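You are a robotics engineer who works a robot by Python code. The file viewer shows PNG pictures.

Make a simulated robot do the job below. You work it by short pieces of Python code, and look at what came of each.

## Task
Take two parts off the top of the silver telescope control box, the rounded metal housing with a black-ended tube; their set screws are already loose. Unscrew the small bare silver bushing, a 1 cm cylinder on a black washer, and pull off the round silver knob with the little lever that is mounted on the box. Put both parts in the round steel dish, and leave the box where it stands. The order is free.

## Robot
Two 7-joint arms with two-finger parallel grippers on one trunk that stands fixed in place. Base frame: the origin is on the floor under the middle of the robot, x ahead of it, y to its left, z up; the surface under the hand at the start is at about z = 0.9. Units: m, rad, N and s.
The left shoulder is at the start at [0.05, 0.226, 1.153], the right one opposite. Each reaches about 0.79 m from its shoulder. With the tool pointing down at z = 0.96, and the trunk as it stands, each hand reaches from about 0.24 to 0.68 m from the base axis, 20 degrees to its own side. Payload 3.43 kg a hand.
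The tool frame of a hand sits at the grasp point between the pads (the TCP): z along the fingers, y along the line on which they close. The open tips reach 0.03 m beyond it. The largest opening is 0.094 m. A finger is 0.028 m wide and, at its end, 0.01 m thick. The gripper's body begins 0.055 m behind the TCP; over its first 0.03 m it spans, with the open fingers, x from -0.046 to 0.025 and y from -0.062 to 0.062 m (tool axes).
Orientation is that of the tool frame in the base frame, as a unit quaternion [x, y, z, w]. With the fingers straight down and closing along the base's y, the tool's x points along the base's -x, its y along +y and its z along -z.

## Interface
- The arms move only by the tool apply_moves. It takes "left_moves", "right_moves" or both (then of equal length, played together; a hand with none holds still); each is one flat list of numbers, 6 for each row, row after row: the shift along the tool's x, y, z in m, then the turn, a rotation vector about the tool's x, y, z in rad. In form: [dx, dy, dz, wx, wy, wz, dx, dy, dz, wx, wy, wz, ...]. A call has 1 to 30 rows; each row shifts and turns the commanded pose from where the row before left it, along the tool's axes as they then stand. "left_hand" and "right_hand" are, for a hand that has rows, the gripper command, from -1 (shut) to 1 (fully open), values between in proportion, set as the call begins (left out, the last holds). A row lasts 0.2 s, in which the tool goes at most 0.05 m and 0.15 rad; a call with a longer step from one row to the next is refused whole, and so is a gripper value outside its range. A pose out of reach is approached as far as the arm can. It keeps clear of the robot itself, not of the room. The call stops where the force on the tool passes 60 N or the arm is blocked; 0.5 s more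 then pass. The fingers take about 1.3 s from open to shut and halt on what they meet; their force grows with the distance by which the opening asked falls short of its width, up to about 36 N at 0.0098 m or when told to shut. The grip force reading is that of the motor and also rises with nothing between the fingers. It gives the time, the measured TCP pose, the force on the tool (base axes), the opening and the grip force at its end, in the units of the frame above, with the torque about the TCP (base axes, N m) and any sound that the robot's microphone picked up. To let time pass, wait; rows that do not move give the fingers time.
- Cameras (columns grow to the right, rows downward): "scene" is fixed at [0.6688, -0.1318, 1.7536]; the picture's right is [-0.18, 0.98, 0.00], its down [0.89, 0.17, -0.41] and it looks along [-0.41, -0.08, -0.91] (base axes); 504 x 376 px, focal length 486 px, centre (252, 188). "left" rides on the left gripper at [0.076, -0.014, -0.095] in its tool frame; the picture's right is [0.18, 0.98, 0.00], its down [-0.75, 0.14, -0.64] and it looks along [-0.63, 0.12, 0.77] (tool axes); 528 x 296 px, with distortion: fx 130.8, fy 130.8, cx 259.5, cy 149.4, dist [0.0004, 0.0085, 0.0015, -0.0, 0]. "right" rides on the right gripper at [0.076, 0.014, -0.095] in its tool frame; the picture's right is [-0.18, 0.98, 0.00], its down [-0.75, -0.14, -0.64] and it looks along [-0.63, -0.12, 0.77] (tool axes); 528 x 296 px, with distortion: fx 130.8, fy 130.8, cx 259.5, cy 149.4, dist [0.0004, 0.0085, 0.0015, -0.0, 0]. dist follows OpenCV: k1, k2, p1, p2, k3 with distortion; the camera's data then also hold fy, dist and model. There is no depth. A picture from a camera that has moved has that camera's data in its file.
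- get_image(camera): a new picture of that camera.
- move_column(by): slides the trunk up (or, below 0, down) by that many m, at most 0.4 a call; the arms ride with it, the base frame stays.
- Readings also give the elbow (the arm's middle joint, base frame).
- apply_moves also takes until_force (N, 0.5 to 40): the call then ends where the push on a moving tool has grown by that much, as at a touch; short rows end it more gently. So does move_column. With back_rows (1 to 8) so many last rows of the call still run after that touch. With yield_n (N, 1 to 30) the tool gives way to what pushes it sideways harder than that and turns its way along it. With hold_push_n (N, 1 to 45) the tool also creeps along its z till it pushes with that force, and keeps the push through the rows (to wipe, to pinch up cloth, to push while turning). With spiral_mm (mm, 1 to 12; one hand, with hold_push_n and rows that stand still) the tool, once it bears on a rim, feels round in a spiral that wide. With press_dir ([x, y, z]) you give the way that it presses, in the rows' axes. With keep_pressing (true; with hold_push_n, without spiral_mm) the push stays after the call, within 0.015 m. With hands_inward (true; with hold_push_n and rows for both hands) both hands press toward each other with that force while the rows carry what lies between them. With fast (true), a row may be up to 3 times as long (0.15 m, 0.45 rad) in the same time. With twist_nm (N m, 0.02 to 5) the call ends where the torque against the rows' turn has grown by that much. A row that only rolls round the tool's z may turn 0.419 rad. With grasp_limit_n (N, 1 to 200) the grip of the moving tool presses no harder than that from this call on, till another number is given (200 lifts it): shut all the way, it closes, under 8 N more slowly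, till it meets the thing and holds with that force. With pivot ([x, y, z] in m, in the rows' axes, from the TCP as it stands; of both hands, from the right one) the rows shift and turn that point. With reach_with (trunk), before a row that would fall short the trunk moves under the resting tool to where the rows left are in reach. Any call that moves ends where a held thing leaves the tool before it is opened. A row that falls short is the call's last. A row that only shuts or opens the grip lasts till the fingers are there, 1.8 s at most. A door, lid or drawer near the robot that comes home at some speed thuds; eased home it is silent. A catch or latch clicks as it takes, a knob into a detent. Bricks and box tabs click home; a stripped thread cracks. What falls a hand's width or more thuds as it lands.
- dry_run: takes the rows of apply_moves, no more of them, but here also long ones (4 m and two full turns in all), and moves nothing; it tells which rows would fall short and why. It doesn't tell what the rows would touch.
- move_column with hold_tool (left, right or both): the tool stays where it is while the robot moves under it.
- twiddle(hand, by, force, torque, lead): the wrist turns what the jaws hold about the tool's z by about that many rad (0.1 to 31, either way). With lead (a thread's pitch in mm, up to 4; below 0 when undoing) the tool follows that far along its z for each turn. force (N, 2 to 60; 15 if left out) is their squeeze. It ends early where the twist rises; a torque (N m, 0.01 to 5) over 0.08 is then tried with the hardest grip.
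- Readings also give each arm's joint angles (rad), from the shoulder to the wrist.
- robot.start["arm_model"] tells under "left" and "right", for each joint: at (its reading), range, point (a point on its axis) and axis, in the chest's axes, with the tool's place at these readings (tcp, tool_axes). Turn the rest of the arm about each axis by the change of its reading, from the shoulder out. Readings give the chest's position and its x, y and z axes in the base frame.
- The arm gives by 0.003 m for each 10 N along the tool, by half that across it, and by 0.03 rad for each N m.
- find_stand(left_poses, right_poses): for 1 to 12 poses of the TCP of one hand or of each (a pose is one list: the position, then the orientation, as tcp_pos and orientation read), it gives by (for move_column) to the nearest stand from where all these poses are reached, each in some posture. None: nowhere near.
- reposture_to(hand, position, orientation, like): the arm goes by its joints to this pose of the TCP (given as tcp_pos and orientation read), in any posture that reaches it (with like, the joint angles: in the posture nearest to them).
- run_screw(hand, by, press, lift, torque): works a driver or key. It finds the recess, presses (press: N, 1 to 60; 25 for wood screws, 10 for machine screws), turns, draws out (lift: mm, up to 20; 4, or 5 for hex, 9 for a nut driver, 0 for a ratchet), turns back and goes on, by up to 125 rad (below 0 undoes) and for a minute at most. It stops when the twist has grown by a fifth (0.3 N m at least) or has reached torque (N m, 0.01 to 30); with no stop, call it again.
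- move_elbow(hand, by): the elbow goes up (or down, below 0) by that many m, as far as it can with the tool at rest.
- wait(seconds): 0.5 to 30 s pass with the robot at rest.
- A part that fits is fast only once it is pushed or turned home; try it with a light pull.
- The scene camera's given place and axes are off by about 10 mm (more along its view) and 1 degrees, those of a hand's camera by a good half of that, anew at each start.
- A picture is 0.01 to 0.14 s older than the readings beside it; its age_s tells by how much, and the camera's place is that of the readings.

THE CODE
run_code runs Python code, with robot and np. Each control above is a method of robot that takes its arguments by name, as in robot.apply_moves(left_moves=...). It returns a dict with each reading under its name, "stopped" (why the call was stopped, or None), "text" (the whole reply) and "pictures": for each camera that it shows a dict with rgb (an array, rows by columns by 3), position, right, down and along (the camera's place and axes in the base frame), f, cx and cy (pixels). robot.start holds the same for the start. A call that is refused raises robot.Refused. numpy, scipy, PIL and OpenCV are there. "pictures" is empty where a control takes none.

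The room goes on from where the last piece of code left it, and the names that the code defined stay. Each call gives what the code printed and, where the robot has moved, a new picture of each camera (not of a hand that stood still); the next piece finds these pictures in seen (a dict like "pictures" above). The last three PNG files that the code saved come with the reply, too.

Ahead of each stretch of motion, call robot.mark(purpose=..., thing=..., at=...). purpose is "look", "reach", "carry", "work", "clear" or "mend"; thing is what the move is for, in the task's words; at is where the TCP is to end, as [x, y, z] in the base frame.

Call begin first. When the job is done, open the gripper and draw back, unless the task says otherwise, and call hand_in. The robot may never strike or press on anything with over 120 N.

Request:
begin()

```text
The code runs in /workdir/runs/start0.
t: 0.0
left_tcp_pos: [0.4073, -0.0413, 1.1469]
left_orientation: [-0.001, 1.0, -0.001, 0.0]
left_wrist_force: [0.0, 0.7, 0.5]
left_torque: [0.02, -0.03, 0.03]
left_grip_width: 0.094
left_grasp_force: 0.0
left_joint angles: [2.108, 0.098, -1.655, 1.403, -1.04, 1.634, -1.841]
left_elbow: [0.314, 0.2355, 1.3084]
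right_tcp_pos: [0.2454, -0.3284, 1.1648]
right_orientation: [0.0, 1.0, 0.0, 0.0]
right_wrist_force: [-0.1, 0.0, -0.5]
right_torque: [-0.02, 0.01, -0.03]
right_grip_width: 0.094
right_grasp_force: 0.1
right_joint angles: [0.382, 1.967, 0.251, 2.232, -0.859, 1.806, -2.421]
right_elbow: [0.0236, -0.5052, 1.2739]
trunk travel left (down, up): [-0.181, 0.086]
chest position: [0.0004, 0.0008, 1.1529]
chest axes: [[1.0, 0.0002, 0.0], [-0.0002, 1.0, 0.0], [0.0, 0.0, 1.0]]
at 0 s; pictures: scene, right, left
```

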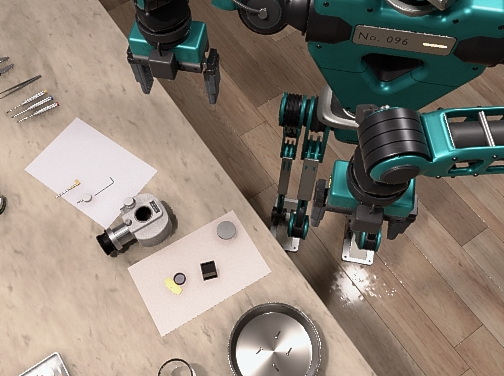

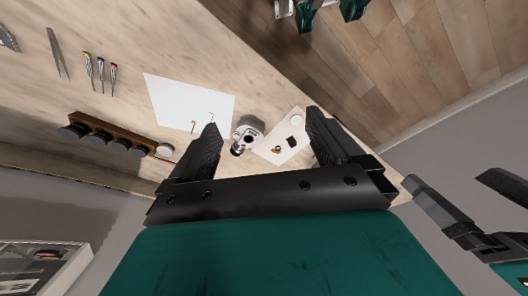

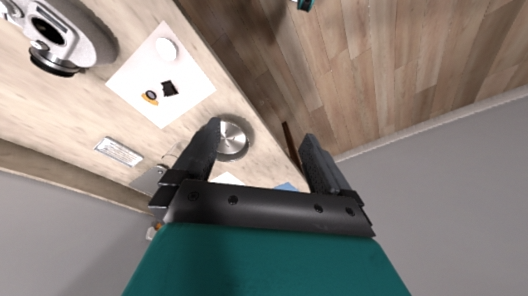

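```python
from PIL import Image
import cv2
P=robot.start['pictures']
for k,v in P.items():
    print(k,{a:(b if a!='rgb' else b.shape) for a,b in v.items()})
def crop(p,x0,y0,x1,y1,s,name):
    im=Image.fromarray(np.asarray(p['rgb']).astype(np.uint8)).crop((x0,y0,x1,y1)).resize(((x1-x0)*s,(y1-y0)*s),Image.BICUBIC); im.save(name)
crop(P['scene'],70,165,200,275,8,'a.png')
crop(P['right'],210,100,310,170,10,'b.png')
crop(P['left'],0,0,200,130,5,'c.png')
print(robot.start.keys()); print(robot.start['arm_model'])
```

```text
scene {'position': array([ 0.6688, -0.1318,  1.7536]), 'right': array([-0.1829,  0.9831,  0.    ]), 'down': array([ 0.8948,  0.1665, -0.4143]), 'along': array([-0.4073, -0.0758, -0.9101]), 'f': 486.3, 'cx': 252.0, 'cy': 188.0, 'age_s': 0.025, 'rgb': (376, 504, 3)}
right {'position': array([ 0.1702, -0.3164,  1.2592]), 'right': array([ 1.836e-01,  9.830e-01, -3.000e-04]), 'down': array([ 0.7533, -0.1405,  0.6425]), 'along': array([ 0.6315, -0.1182, -0.7663]), 'f': 130.8, 'cx': 259.5, 'cy': 149.4, 'fy': 130.8, 'dist': array([ 0.0004,  0.0085,  0.0015, -0.    ,  0.    ]), 'model': 'radial', 'age_s': 0.035, 'rgb': (296, 528, 3)}
left {'position': array([ 0.3314, -0.0566,  1.2408]), 'right': array([-1.842e-01,  9.829e-01, -4.000e-04]), 'down': array([0.7536, 0.1414, 0.6419]), 'along': array([ 0.6309,  0.118 , -0.7668]), 'f': 130.8, 'cx': 259.5, 'cy': 149.4, 'fy': 130.8, 'dist': array([ 0.0004,  0.0085,  0.0015, -0.    ,  0.    ]), 'model': 'radial', 'age_s': 0.037, 'rgb': (296, 528, 3)}
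dict_keys(['stopped', 'text', 't', 'left_tcp_pos', 'left_orientation', 'left_wrist_force', 'left_torque', 'left_grip_width', 'left_grasp_force', 'left_joint angles', 'left_elbow', 'right_tcp_pos', 'right_orientation', 'right_wrist_force', 'right_torque', 'right_grip_width', 'right_grasp_force', 'right_joint angles', 'right_elbow', 'trunk travel left (down, up)', 'chest position', 'chest axes', 'pictures', 'arm_model'])
{'left': {'at': [2.10766, 0.09844, -1.65457, 1.40237, -1.03969, 1.63398, -1.84167], 'range': [[-1.15192, 2.96706], [-0.40143, 2.56563], [-2.56563, 2.56563], [0.03491, 2.51327], [-2.86234, 2.86234], [-2.00713, 2.00713], [-3.00197, 3.00197]], 'point': [[0.05, 0.1612, 0.0], [0.05, 0.2256, 0.0], [0.1279, 0.2346, 0.0464], [0.3123, 0.2356, 0.1542], [0.354, 0.1505, 0.1703], [0.4077, -0.0417, 0.183], [0.4077, -0.0417, 0.128]], 'axis': [[0.0, -1.0, 0.0], [-0.5114, 0.0, 0.8594], [-0.8552, -0.0982, -0.5089], [0.5025, 0.0833, -0.8605], [-0.2684, 0.9612, -0.0637], [0.9632, 0.269, 0.0], [-0.0001, 0.0005, 1.0]], 'slides': [False, False, False, False, False, False, False], 'tcp': [0.4077, -0.0418, -0.007], 'tool_axes': [[-1.0, -0.0014, -0.0001], [-0.0014, 1.0, -0.0005], [0.0001, -0.0005, -1.0]]}, 'right': {'at': [0.38205, 1.96734, 0.25133, 2.2321, -0.8587, 1.80572, -2.42042], 'range': [[-1.15192, 2.96706], [-0.40143, 2.56563], [-2.56563, 2.56563], [0.03491, 2.51327], [-2.86234, 2.86234], [-2.00713, 2.00713], [-3.00197, 3.00197]], 'point': [[0.05, -0.1612, 0.0], [0.05, -0.2256, 0.0], [0.0369, -0.3097, 0.0327], [0.0225, -0.5039, 0.1204], [0.0989, -0.4569, 0.155], [0.2449, -0.3285, 0.2015], [0.2449, -0.3285, 0.1465]], 'axis': [[0.0, -1.0, 0.0], [-0.9279, 0.0, -0.3728], [-0.144, -0.9224, 0.3584], [-0.5639, 0.3741, 0.7363], [0.7302, 0.6423, 0.2329], [-0.6605, 0.7508, 0.0001],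 [0.0001, 0.0002, -1.0]], 'slides': [False, False, False, False, False, False, False], 'tcp': [0.2449, -0.3284, 0.0115], 'tool_axes': [[-1.0, -0.0003, -0.0001], [-0.0003, 1.0, 0.0002], [0.0001, 0.0002, -1.0]]}}
at 0 s; pictures: a.png, b.png, c.png
```

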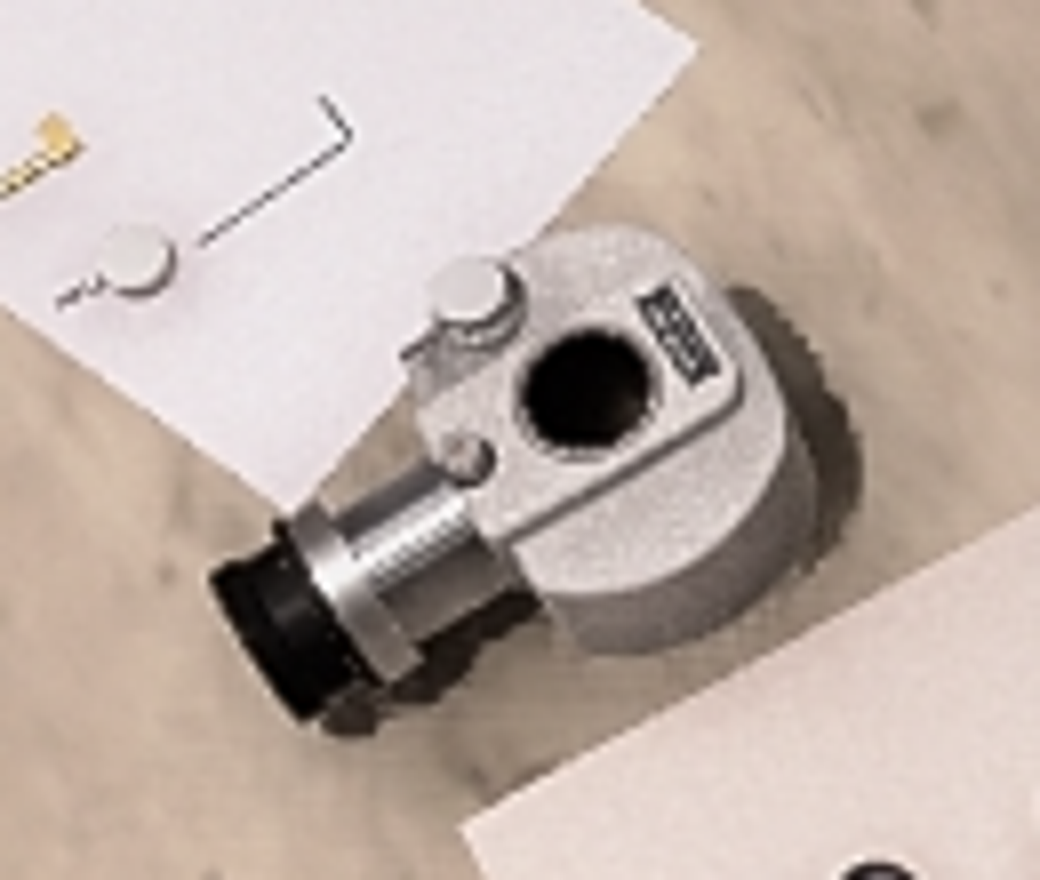

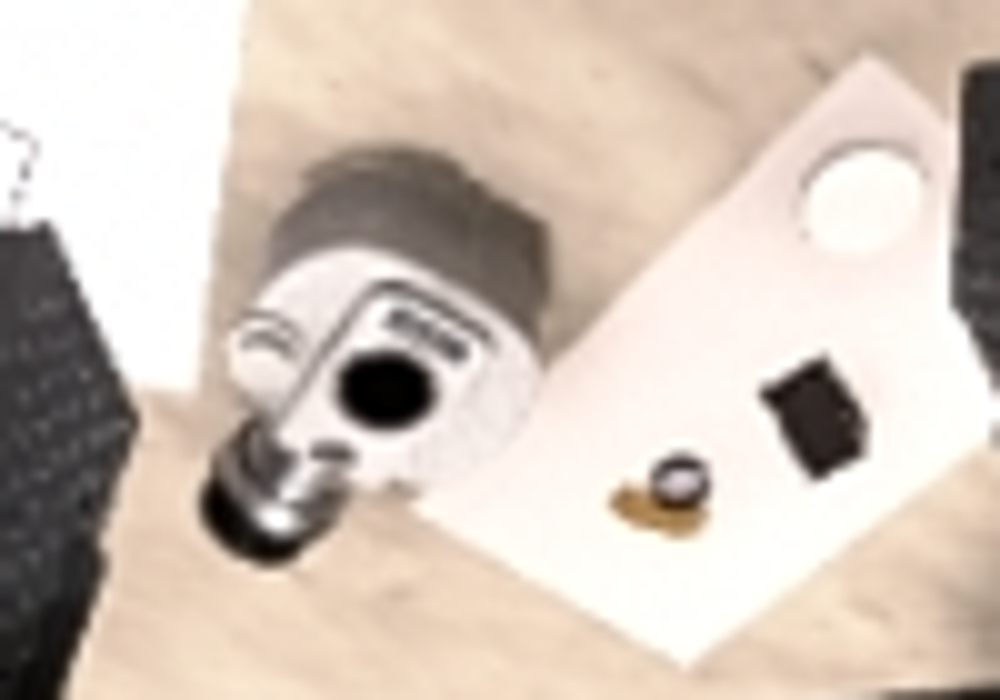

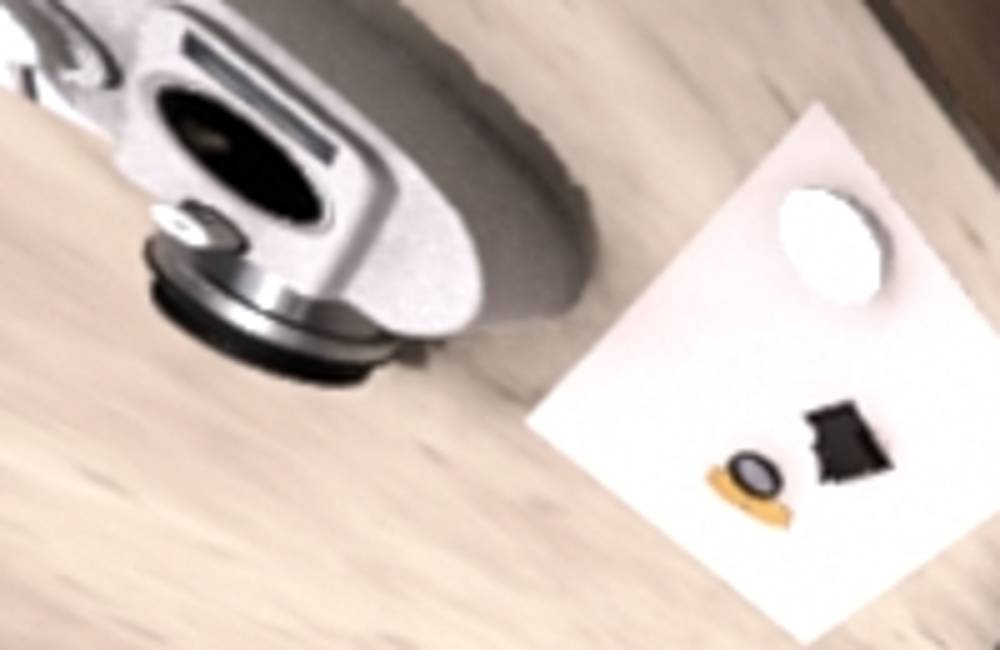

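```python
from scipy.spatial.transform import Rotation as R
def avg(cam,n=8):
    ims=[robot.get_image(camera=cam)['pictures'][cam] for _ in range(n)]
    p=dict(ims[-1]); p['rgb']=np.mean([np.asarray(i['rgb']).astype(float) for i in ims],0); return p
A={k:avg(k,6) for k in ['scene','left','right']}
def ray(p,u,v):
    if 'dist' in p:
        K=np.array([[p['f'],0,p['cx']],[0,p['fy'],p['cy']],[0,0,1]])
        x,y=cv2.undistortPointsIter(np.array([[[u,v]]],float),K,np.array(p['dist']),None,None,(3,200,1e-10))[0,0]
    else: x,y=(u-p['cx'])/p['f'],(v-p['cy'])/p['f']
    d=x*np.array(p['right'])+y*np.array(p['down'])+np.array(p['along'])
    return np.array(p['position']),d/np.linalg.norm(d)
def onz(p,u,v,z):
    o,d=ray(p,u,v); return o+d*(z-o[2])/d[2]
def proj(p,X):
    X=np.atleast_2d(X)-p['position']
    c=np.stack([X@p['right'],X@p['down'],X@p['along']],1)
    K=np.array([[p['f'],0,p['cx']],[0,p.get('fy',p['f']),p['cy']],[0,0,1]])
    return cv2.projectPoints(c,np.zeros(3),np.zeros(3),K,np.array(p.get('dist',np.zeros(5))))[0][:,0]
def tri(rs):
    M=sum(np.eye(3)-np.outer(d,d) for o,d in rs); b=sum((np.eye(3)-np.outer(d,d))@o for o,d in rs)
    X=np.linalg.solve(M,b); return X,[np.linalg.norm(np.cross(X-o,d)) for o,d in rs]
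np.set_printoptions(precision=4,suppress=True)
S,L,Rr=A['scene'],A['left'],A['right']
F={'hole':((143.5,213.75),(248.5,139),(48,30.6)),
'bush':((128.1,221.5),(243,147.5),(36,44.6)),
'cap':((226.5,229.5),(296.2,120),(166,49)),
'corner':((163,335.5),(278.6,166.7),(161.4,129)),
'corner2':((233,209.5),(297,105.2),(163.4,20)),
'lens':((179.5,278.5),(278,148),(151,95))}
for k,(s,r,l) in F.items():
    rs=[ray(S,s[0]-.5,s[1]-.5),ray(Rr,r[0]-.5,r[1]-.5),ray(L,l[0]-.5,l[1]-.5)]
    print(k,tri(rs),tri(rs[1:]))
crop(S,95,185,180,260,12,'a.png')
crop(S,130,190,350,376,5,'b.png')
crop(L,0,0,100,90,10,'c.png')
print(robot.wait.__doc__)
```

```text
hole (array([ 0.3887, -0.3886,  0.9414]), [np.float64(0.005870290919840985), np.float64(0.004676955826216887), np.float64(0.005031955476272232)]) (array([ 0.3895, -0.3934,  0.9396]), [np.float64(0.003490385801049112), np.float64(0.0034903858010491323)])
bush (array([ 0.4107, -0.4095,  0.9503]), [np.float64(0.006868272474024517), np.float64(0.005556777051463597), np.float64(0.005459092347940443)]) (array([ 0.4123, -0.4159,  0.9477]), [np.float64(0.003702304529487014), np.float64(0.0037023045294870276)])
cap (array([ 0.3773, -0.2406,  0.8965]), [np.float64(0.0051179243466013625), np.float64(0.00433930621670384), np.float64(0.006065866512415557)]) (array([ 0.3783, -0.2438,  0.8946]), [np.float64(0.004447327574659346), np.float64(0.0044473275746593184)])
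corner (array([ 0.5841, -0.3102,  0.8909]), [np.float64(0.006397680364179776), np.float64(0.006710355417112049), np.float64(0.007074885115120724)]) (array([ 0.5912, -0.3161,  0.8843]), [np.float64(0.005309652262482297), np.float64(0.005309652262482373)])
corner2 (array([ 0.3336, -0.2369,  0.8902]), [np.float64(0.0047123340744929815), np.float64(0.0040157056296813015), np.float64(0.0058856480892937844)]) (array([ 0.3345, -0.2398,  0.8879]), [np.float64(0.004285400077383953), np.float64(0.004285400077384063)])
lens (array([ 0.4823, -0.3051,  0.8924]), [np.float64(0.005167982297484465), np.float64(0.005642190383531962), np.float64(0.006887525900845328)]) (array([ 0.4851, -0.3092,  0.8889]), [np.float64(0.0054555621845021034), np.float64(0.005455562184502357)])
None
at 0 s; pictures: a.png, b.png, c.png
```

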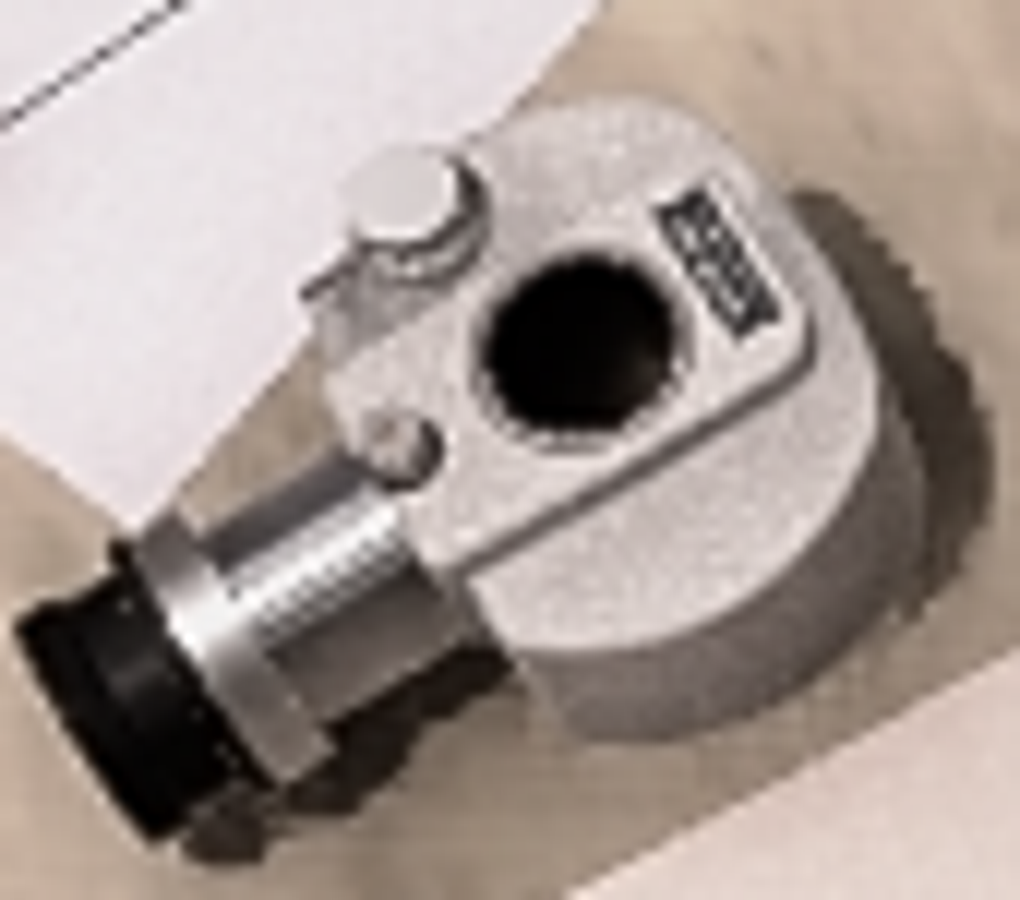

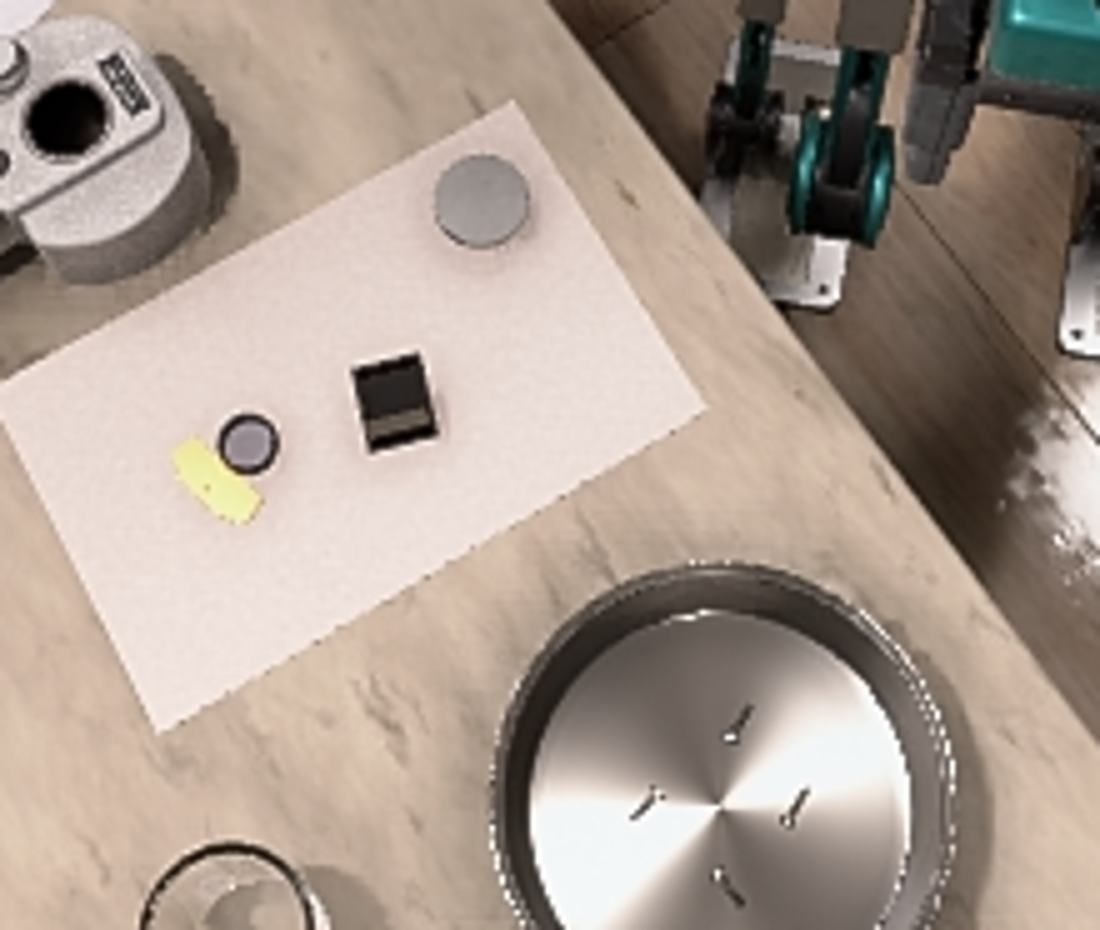

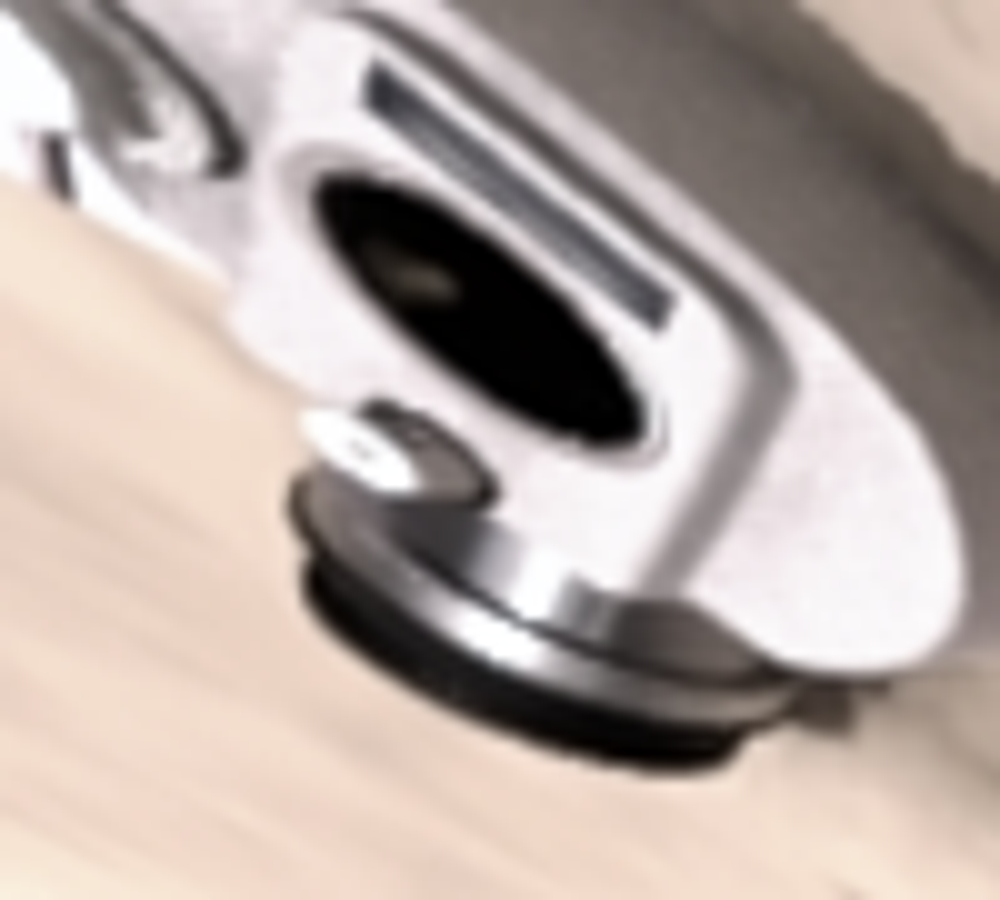

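```python
from PIL import ImageDraw
def gcrop(p,x0,y0,x1,y1,s,name,gam=1.0,pts=None,step=10,lines=None):
    a=np.asarray(p['rgb']).astype(np.float32)[y0:y1,x0:x1]
    a=255*(np.clip(a,0,255)/255)**gam
    a=cv2.resize(a,None,fx=s,fy=s,interpolation=cv2.INTER_CUBIC)
    im=Image.fromarray(np.clip(a,0,255).astype(np.uint8)); d=ImageDraw.Draw(im)
    for x in range(-(-x0//step)*step,x1,step):
        X=(x-x0+.5)*s; d.line([X,0,X,8],fill=(255,0,0)); d.text((X+2,8),str(x),fill=(255,0,0))
    for y in range(-(-y0//step)*step,y1,step):
        Y=(y-y0+.5)*s; d.line([0,Y,8,Y],fill=(255,0,0)); d.text((10,Y-5),str(y),fill=(255,0,0))
    if pts is not None:
        for u,v in pts:
            X,Y=(u-x0+.5)*s,(v-y0+.5)*s; d.ellipse([X-2,Y-2,X+2,Y+2],fill=(0,255,0))
    if lines is not None:
        for l in lines:
            d.line([((u-x0+.5)*s,(v-y0+.5)*s) for u,v in l],fill=(255,0,0))
    im.save(name)
st=robot.start
def T(r,h): return np.array(r[h+'_tcp_pos']),R.from_quat(r[h+'_orientation'])
def tips(r,h,w=None):
    p,Q=T(r,h); w=r[h+'_grip_width'] if w is None else w
    return p+Q.apply([[x,s*(w/2+t),.03] for s in(-1,1) for x in(-.014,0,.014) for t in (0,.01)])
gcrop(Rr,140,90,410,230,5,'a.png',.5,proj(Rr,tips(st,'right')))
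gcrop(S,115,20,235,120,9,'b.png',.6,proj(S,tips(st,'right')))
gcrop(S,305,160,425,260,9,'c.png',.6,proj(S,tips(st,'left')))
```

```text
at 0 s; pictures: a.png, b.png, c.png
```

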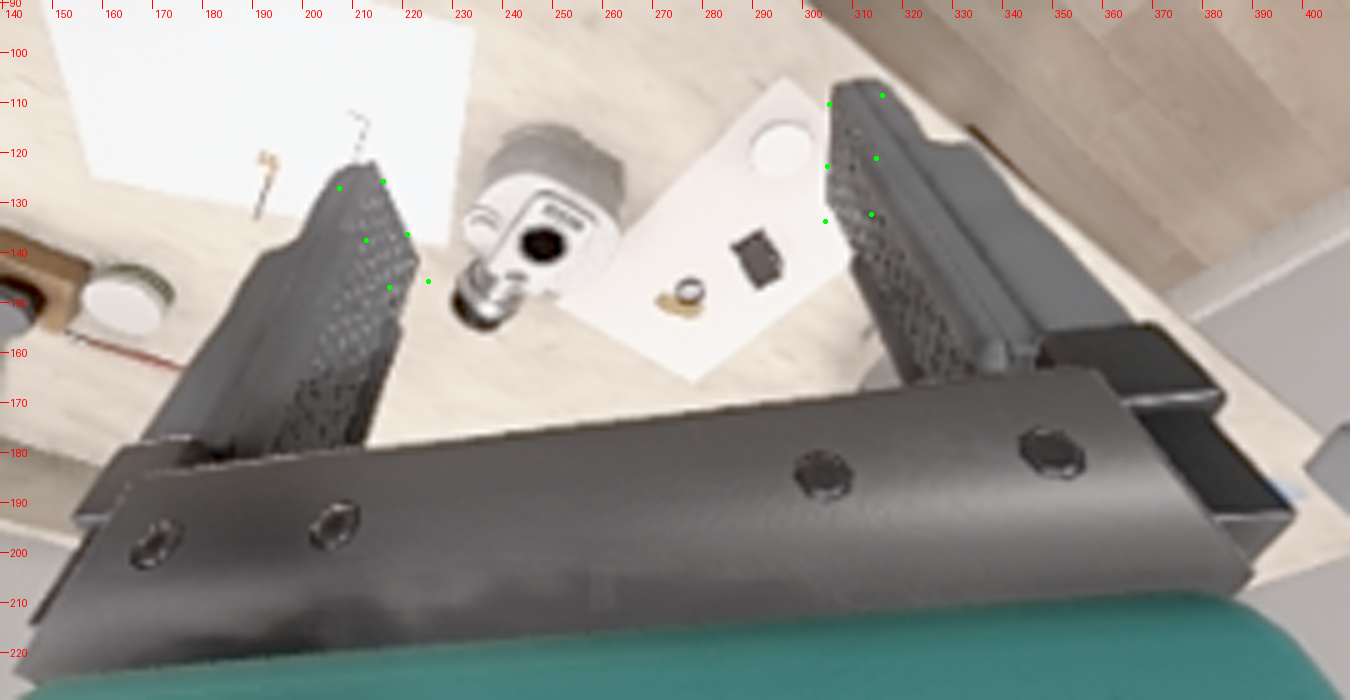

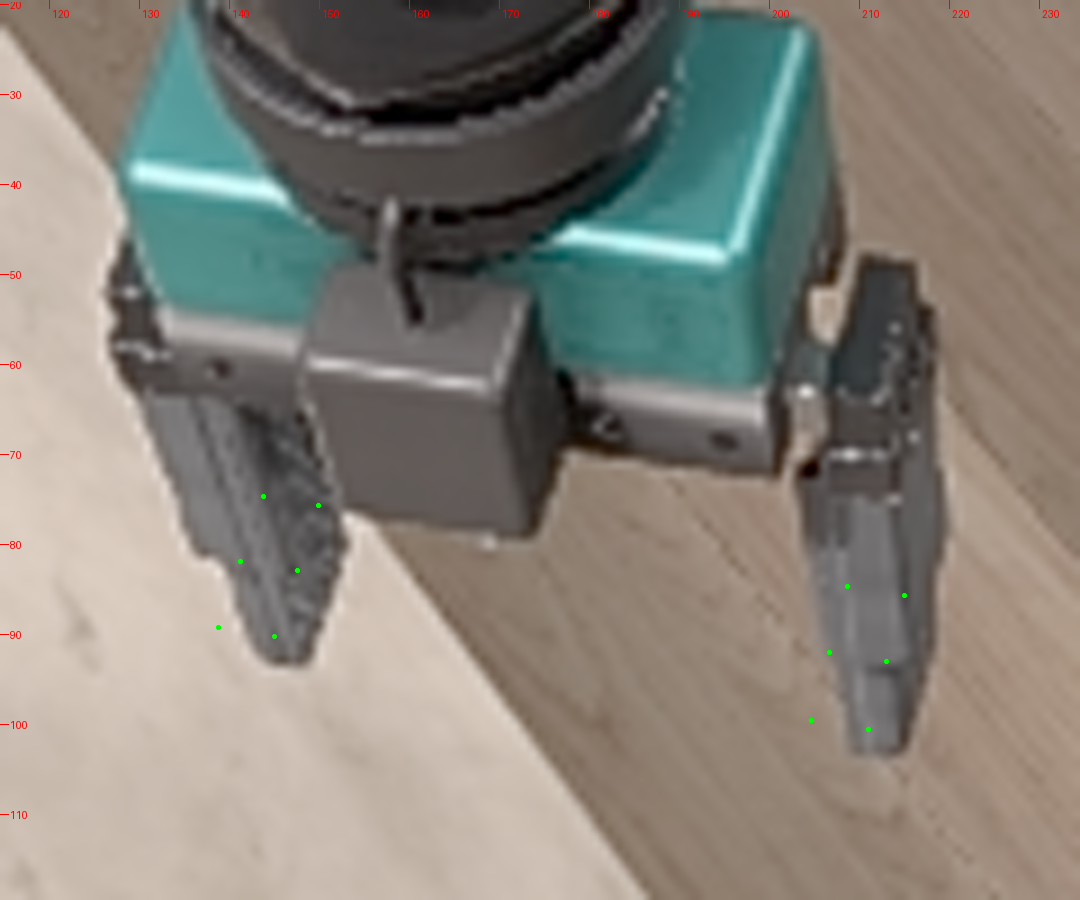

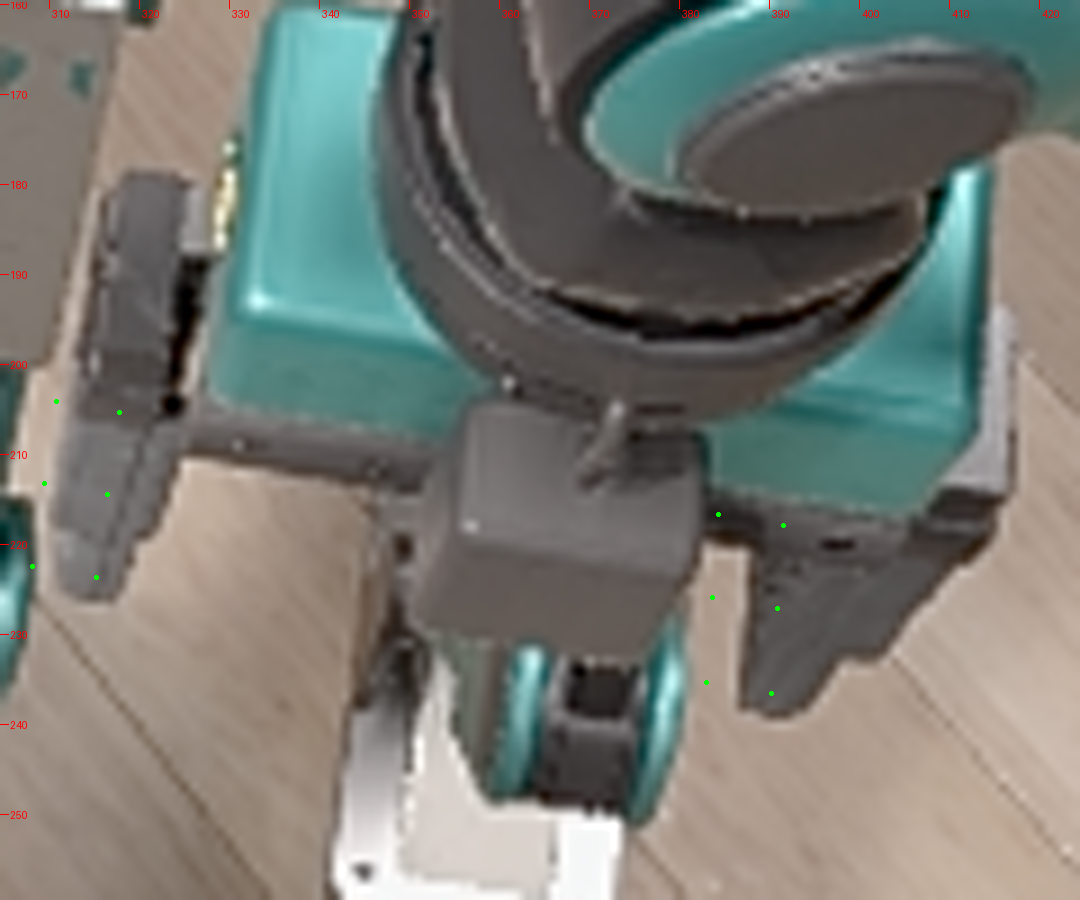

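```python
gcrop(Rr,135,60,325,180,7,'a.png',2.0)
gcrop(L,90,5,340,185,5,'b.png',1.0)
gcrop(S,10,105,290,350,4,'c.png',1.0)
```

```text
at 0 s; pictures: a.png, b.png, c.png
```

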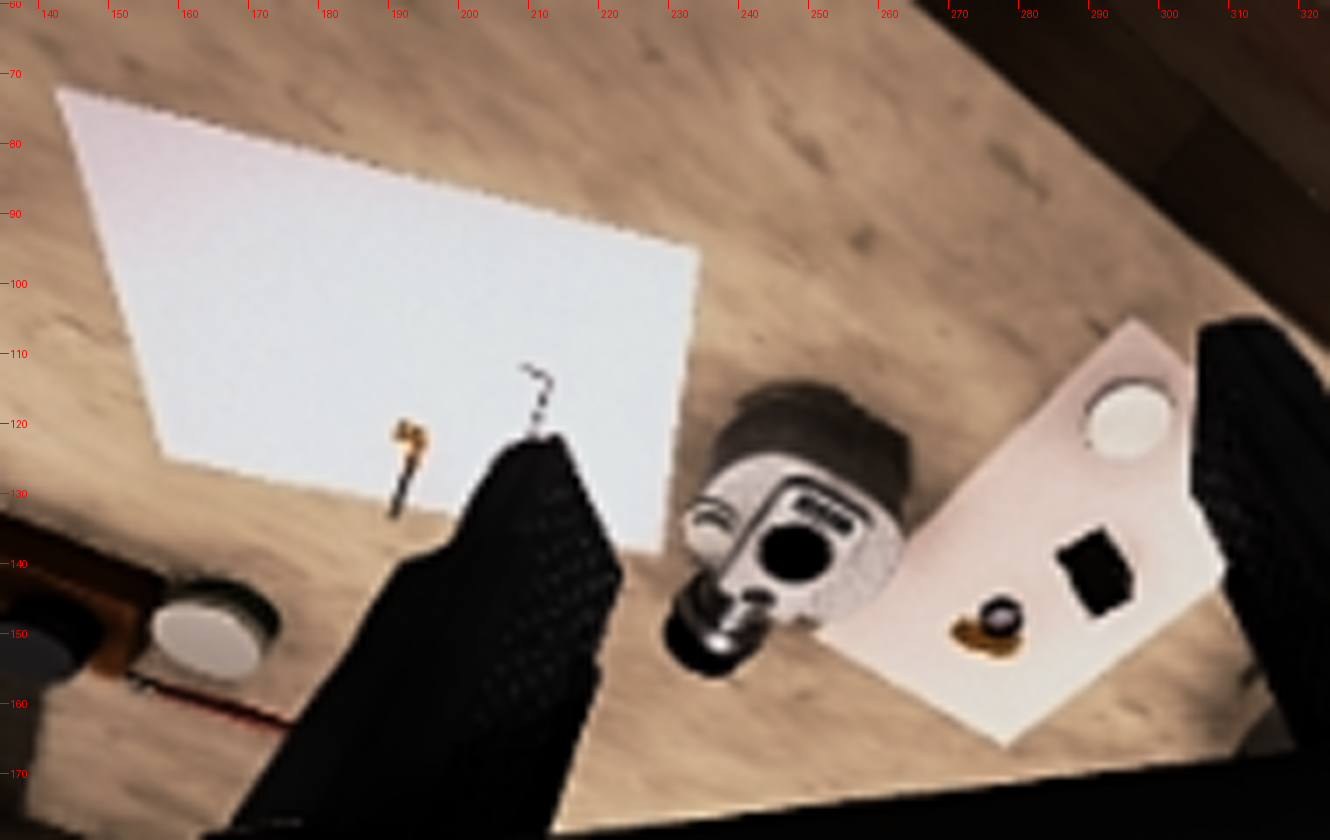

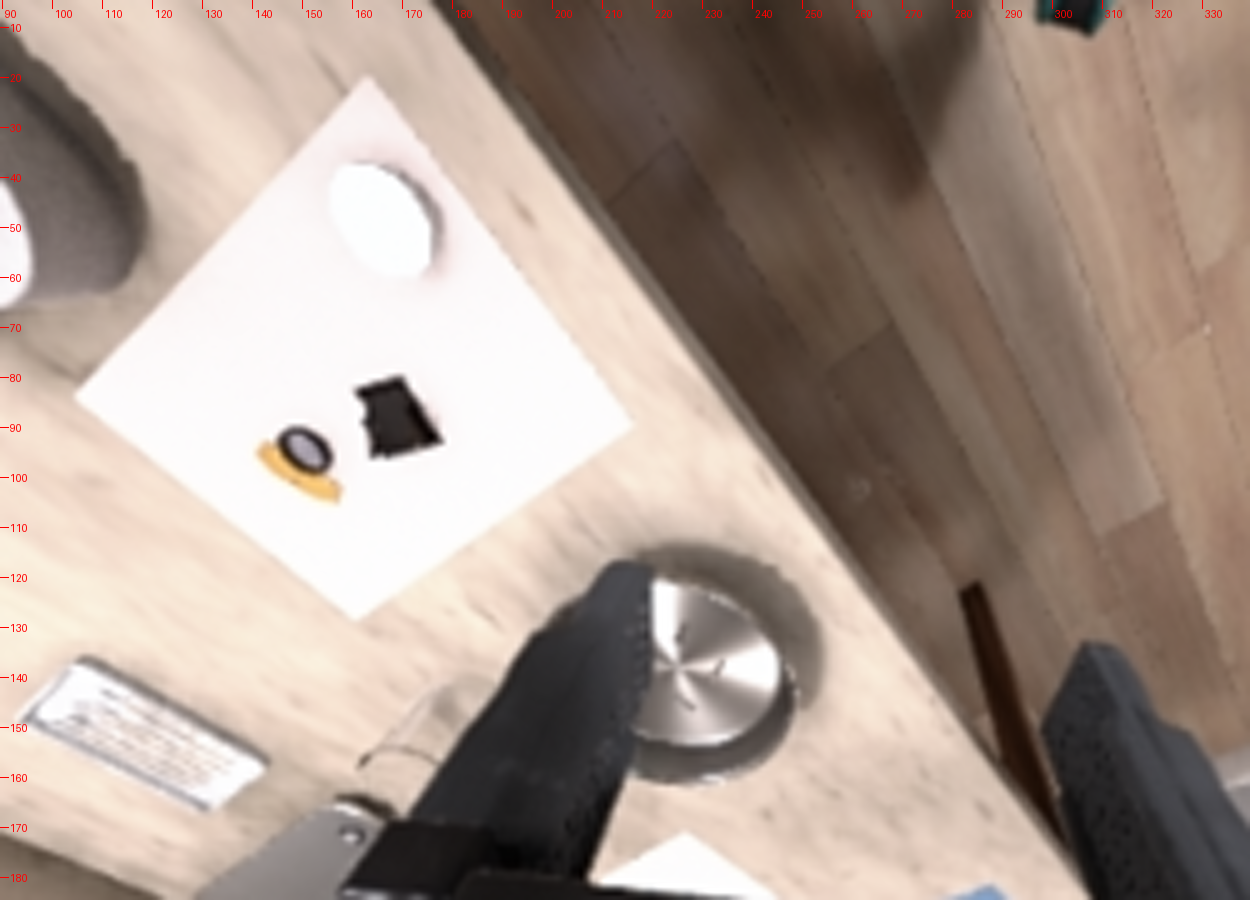

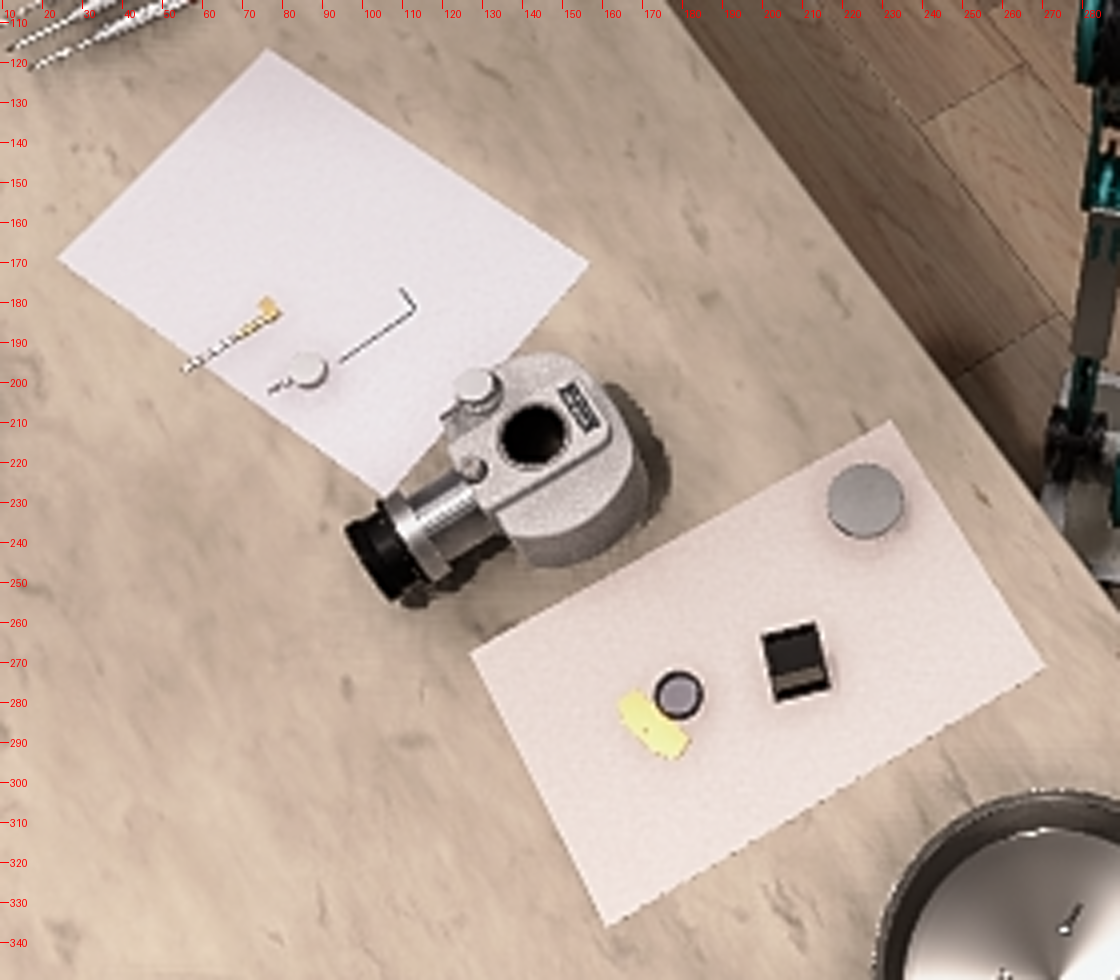

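```python
from scipy.optimize import least_squares
def px(x0,y0,s): return lambda X,Y:(x0+X/s-.5,y0+Y/s-.5)
views={'S0':('scene',S,st),'R0':('right',Rr,st),'L0':('left',L,st)}
obs=[]
def add(v,f,**k):
    for n,xy in k.items(): obs.append((v,n,np.array(f(*xy[:2])),xy[2] if len(xy)>2 else .4))
add('R0',px(135,60,7),w1=(54,86),w2=(701,249),w3=(661,554),w4=(162,457),p1=(1133,316),p3=(1005,748),hole=(796,553),cap=(1129,421),lens=(1000,618))
add('L0',px(90,5,5),p1=(368,73),p2=(635,426),p3=(357,622),p4=(74,397),cap=(381,220,.8),lens=(305,451),dish=(679,669))
add('L0',px(0,0,10),hole=(480,312,1),bush=(360,451))
add('S0',px(10,105,4),w1=(267,47),w2=(590,263),w3=(386,497,.7),w4=(57,258),p1=(891,420),p2=(1046,666),p3=(608,927),p4=(470,654),cap=(865,500),lens=(679,695))
add('S0',px(95,185,12),hole=(580,345),bush=(388,443),knob=(397,193))
add('S0',px(130,190,5),dish=(720,808))
add('R0',px(135,60,7),knob=(708,541,.7))
# finger tip corners: (view, hand, xsign, ysign, outer, pixel)
fobs=[]
f=px(140,90,5)
fobs+=[('R0','right',1,-1,0,f(374,162)),('R0','right',-1,-1,0,f(419,259)),('R0','right',1,1,0,f(832,84)),('R0','right',-1,1,0,f(826,201))]
f=px(90,5,5)
fobs+=[('L0','left',1,-1,0,f(653,566)),('L0','left',-1,-1,0,f(651,682)),('L0','left',1,1,0,f(1085,641)),('L0','left',-1,1,0,f(1041,732))]
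f=px(115,20,9)
fobs+=[('S0','right',-1,-1,0,f(311,666)),('S0','right',1,-1,0,f(349,542)),('S0','right',-1,1,0,f(849,753))]
f=px(305,160,9)
fobs+=[('S0','left',-1,-1,0,f(118,602)),('S0','left',-1,1,0,f(739,711))]
cams=['scene','right','left']
def corr(p,c):
    M=np.stack([p['right'],p['down'],p['along']],1); q=dict(p)
    M2=M@R.from_rotvec(c[3:]).as_matrix()
    q['position']=p['position']+M@c[:3]; q['right'],q['down'],q['along']=M2.T; return q
extra=lambda X,g:[]
def solve(show=True):
    names=sorted({o[1] for o in obs})
    X0=[]
    for n in names:
        rs=[ray(views[o[0]][1],*o[2]) for o in obs if o[1]==n]
        X0.append(tri(rs)[0] if len(rs)>1 else rs[0][0]+rs[0][1]*(0.93-rs[0][0][2])/rs[0][1][2])
    x0=np.r_[np.zeros(18),0.895,.013,np.ravel(X0)]
    def un(x): return {c:x[6*i:6*i+6] for i,c in enumerate(cams)},x[18:20],dict(zip(names,x[20:].reshape(-1,3)))
    def res(x,v=False):
        C,g,X=un(x); V={k:corr(p,C[c]) for k,(c,p,r) in views.items()}; out=[]
        for vw,n,uv,s in obs:
            e=proj(V[vw],X[n])[0]-uv; out+=list(e/s)
            if v and np.abs(e).max()>.6: print(vw,n,e)
        for vw,h,sx,sy,o,uv in fobs:
            r=views[vw][2]; p,Q=T(r,h)
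            e=proj(V[vw],p+Q.apply([sx*g[1],sy*(r[h+'_grip_width']/2+o*.01),.03]))[0]-uv; out+=list(e/.7)
            if v: print('f',vw,h,sx,sy,e)
        for c in cams:
            k=1 if c=='scene' else .55
            out+=list(C[c][:3]/(.008*k))+list(C[c][3:]/(.014*k))
        out+=[(X[n][2]-g[0])/.0005 for n in names if n[0] in 'wp' and n[1].isdigit()]
        out+=[(g[1]-.0135)/.001]+list(extra(X,g))
        return np.array(out)
    s=least_squares(res,x0,x_scale=.001,loss='soft_l1',f_scale=2); C,g,X=un(s.x)
    sd=np.sqrt(np.diag(np.linalg.pinv(s.jac.T@s.jac)))
    if show:
        res(s.x,True); print(C,g,s.cost)
        for i,n in enumerate(names): print(n,X[n],sd[20+3*i:23+3*i])
    return C,g,X
C,g,X=solve()
```

```text
f R0 right 1 -1 [ 0.1774 -0.2449]
f R0 right -1 -1 [0.2638 0.5004]
f R0 right 1 1 [-0.193  -0.1341]
f R0 right -1 1 [-0.1862 -0.0434]
f L0 left 1 -1 [-0.3673  0.3509]
f L0 left -1 -1 [ 0.057  -1.3384]
f L0 left 1 1 [0.404  0.1835]
f L0 left -1 1 [0.0009 0.3769]
f S0 right -1 -1 [-0.2001  0.3518]
f S0 right 1 -1 [ 0.2423 -0.0026]
f S0 right -1 1 [-0.7258 -0.2279]
f S0 left -1 -1 [0.91   0.2228]
f S0 left -1 1 [-0.4055 -0.3404]
{'scene': array([ 0.0008, -0.0058, -0.0028, -0.0013, -0.0081,  0.0025]), 'right': array([ 0.0001,  0.0024,  0.0026, -0.0112,  0.0063, -0.0027]), 'left': array([-0.003 , -0.0051, -0.0017,  0.0021,  0.0054, -0.0052])} [0.8973 0.0136] 11.876672424645747
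bush [ 0.4108 -0.4106  0.9561] [0.0011 0.0015 0.0022]
cap [ 0.3769 -0.2426  0.9046] [0.0012 0.0011 0.0023]
dish [ 0.5736 -0.1195  0.9085] [0.0015 0.001  0.0026]
hole [ 0.3887 -0.389   0.9483] [0.0011 0.0013 0.002 ]
knob [ 0.3722 -0.4209  0.9547] [0.0013 0.0016 0.0028]
lens [ 0.4811 -0.3061  0.9003] [0.0012 0.0013 0.0024]
p1 [ 0.3334 -0.2395  0.8974] [0.0011 0.0011 0.0021]
p2 [ 0.4378 -0.1466  0.8974] [0.0012 0.001  0.0021]
p3 [ 0.5836 -0.3117  0.8973] [0.0015 0.0014 0.0022]
p4 [ 0.4789 -0.4046  0.8972] [0.0013 0.0017 0.0022]
w1 [ 0.1869 -0.6026  0.8974] [0.0017 0.0027 0.0022]
w2 [ 0.2778 -0.4028  0.8973] [0.0013 0.0015 0.0021]
w3 [ 0.4135 -0.465   0.8973] [0.0016 0.0019 0.0022]
w4 [ 0.3225 -0.6652  0.8972] [0.0016 0.003  0.0022]
at 0 s; pictures: none, as the robot has not moved
```

```python
from scipy.spatial.transform import Slerp
from scipy.interpolate import CubicSpline
last=dict(robot.start)
def down(yaw): return R.from_euler('z',yaw,degrees=True)*R.from_quat([0,1,0,0])
def torows(p0,Q0,poses):
    out=[]
    for p,Q in poses:
        out+=list(Q0.inv().apply(p-p0))+list((Q0.inv()*Q).as_rotvec()); p0,Q0=p,Q
    return [float(v) for v in out]
def bez(P,t):
    P=[np.array(p,float) for p in P]
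    while len(P)>1: P=[a*(1-t)+b*t for a,b in zip(P,P[1:])]
    return P[0]
def path(h,p1,Q1=None,ctrl=(),n=None,vmax=.04,wmax=.13,start=None):
    p0,Q0=start or T(last,h); Q1=Q0 if Q1 is None else Q1
    ts=np.linspace(0,1,200); pts=np.array([bez([p0,*ctrl,p1],t) for t in ts])
    s=np.r_[0,np.cumsum(np.linalg.norm(np.diff(pts,axis=0),axis=1))]+ts*1e-9
    rv=(Q0.inv()*Q1).as_rotvec()
    if n is None: n=max(2,int(np.ceil(1.35*max(s[-1]/vmax,np.linalg.norm(rv)/wmax))))
    u=np.arange(1,n+1)/n; u=.3*u+.7*(3*u**2-2*u**3)
    return torows(p0,Q0,[(np.array([np.interp(a*s[-1],s,pts[:,i]) for i in range(3)]),Q0*R.from_rotvec(rv*a)) for a in u])
def gw(w): return float(np.clip(2*w/.094-1,-1,1))
def do(r):
    last.update({k:v for k,v in r.items()}); print(r['text']); return r
Sc=corr(S,C['scene'])
print('lever tip',onz(Sc,120,209,.951),'dish rim',[onz(Sc,u,v,.935) for u,v in[(228,350),(320.5,350),(274,302)]])
print('floor',[onz(Sc,u,v,.908) for u,v in[(235.5,350),(311.5,350),(274,312)]])
print('screws',[onz(Sc,130+u/5,190+v/5,.908) for u,v in[(738,725),(648,805),(795,808),(728,885)]])
r1=path('right',[.372,-.421,1.04],down(-45))
print(len(r1)/6,robot.dry_run(right_moves=r1)['text'])
p0,Q0=T(last,'right')
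print(robot.dry_run(right_moves=torows(p0,Q0,[(np.array([.372,-.421,.98]),down(-45)),(np.array([.372,-.421,1.04]),down(-45)),(np.array([.555,-.14,1.02]),down(0)),(np.array([.555,-.14,.94]),down(0))]))['text'])
```

```text
lever tip [ 0.389 -0.431  0.951] dish rim [array([ 0.5882, -0.1926,  0.935 ]), array([ 0.5609, -0.0458,  0.935 ]), array([ 0.4987, -0.1323,  0.935 ])]
floor [array([ 0.5834, -0.1822,  0.908 ]), array([ 0.5602, -0.0577,  0.908 ]), array([ 0.5101, -0.1294,  0.908 ])]
screws [array([ 0.5467, -0.1171,  0.908 ]), array([ 0.5776, -0.1424,  0.908 ]), array([ 0.5696, -0.0941,  0.908 ]), array([ 0.5975, -0.1121,  0.908 ])]
9.0 every row is in reach
right hand would fall short: row 3, 4 (row 3: joint 1, 2 at its end (1 is at the shoulder); short by 0.059 m and 0.122 rad; another posture of the arm reaches the last pose; with reach_with the robot looks for a place from which the rows are in reach)
at 0 s; pictures: scene
```

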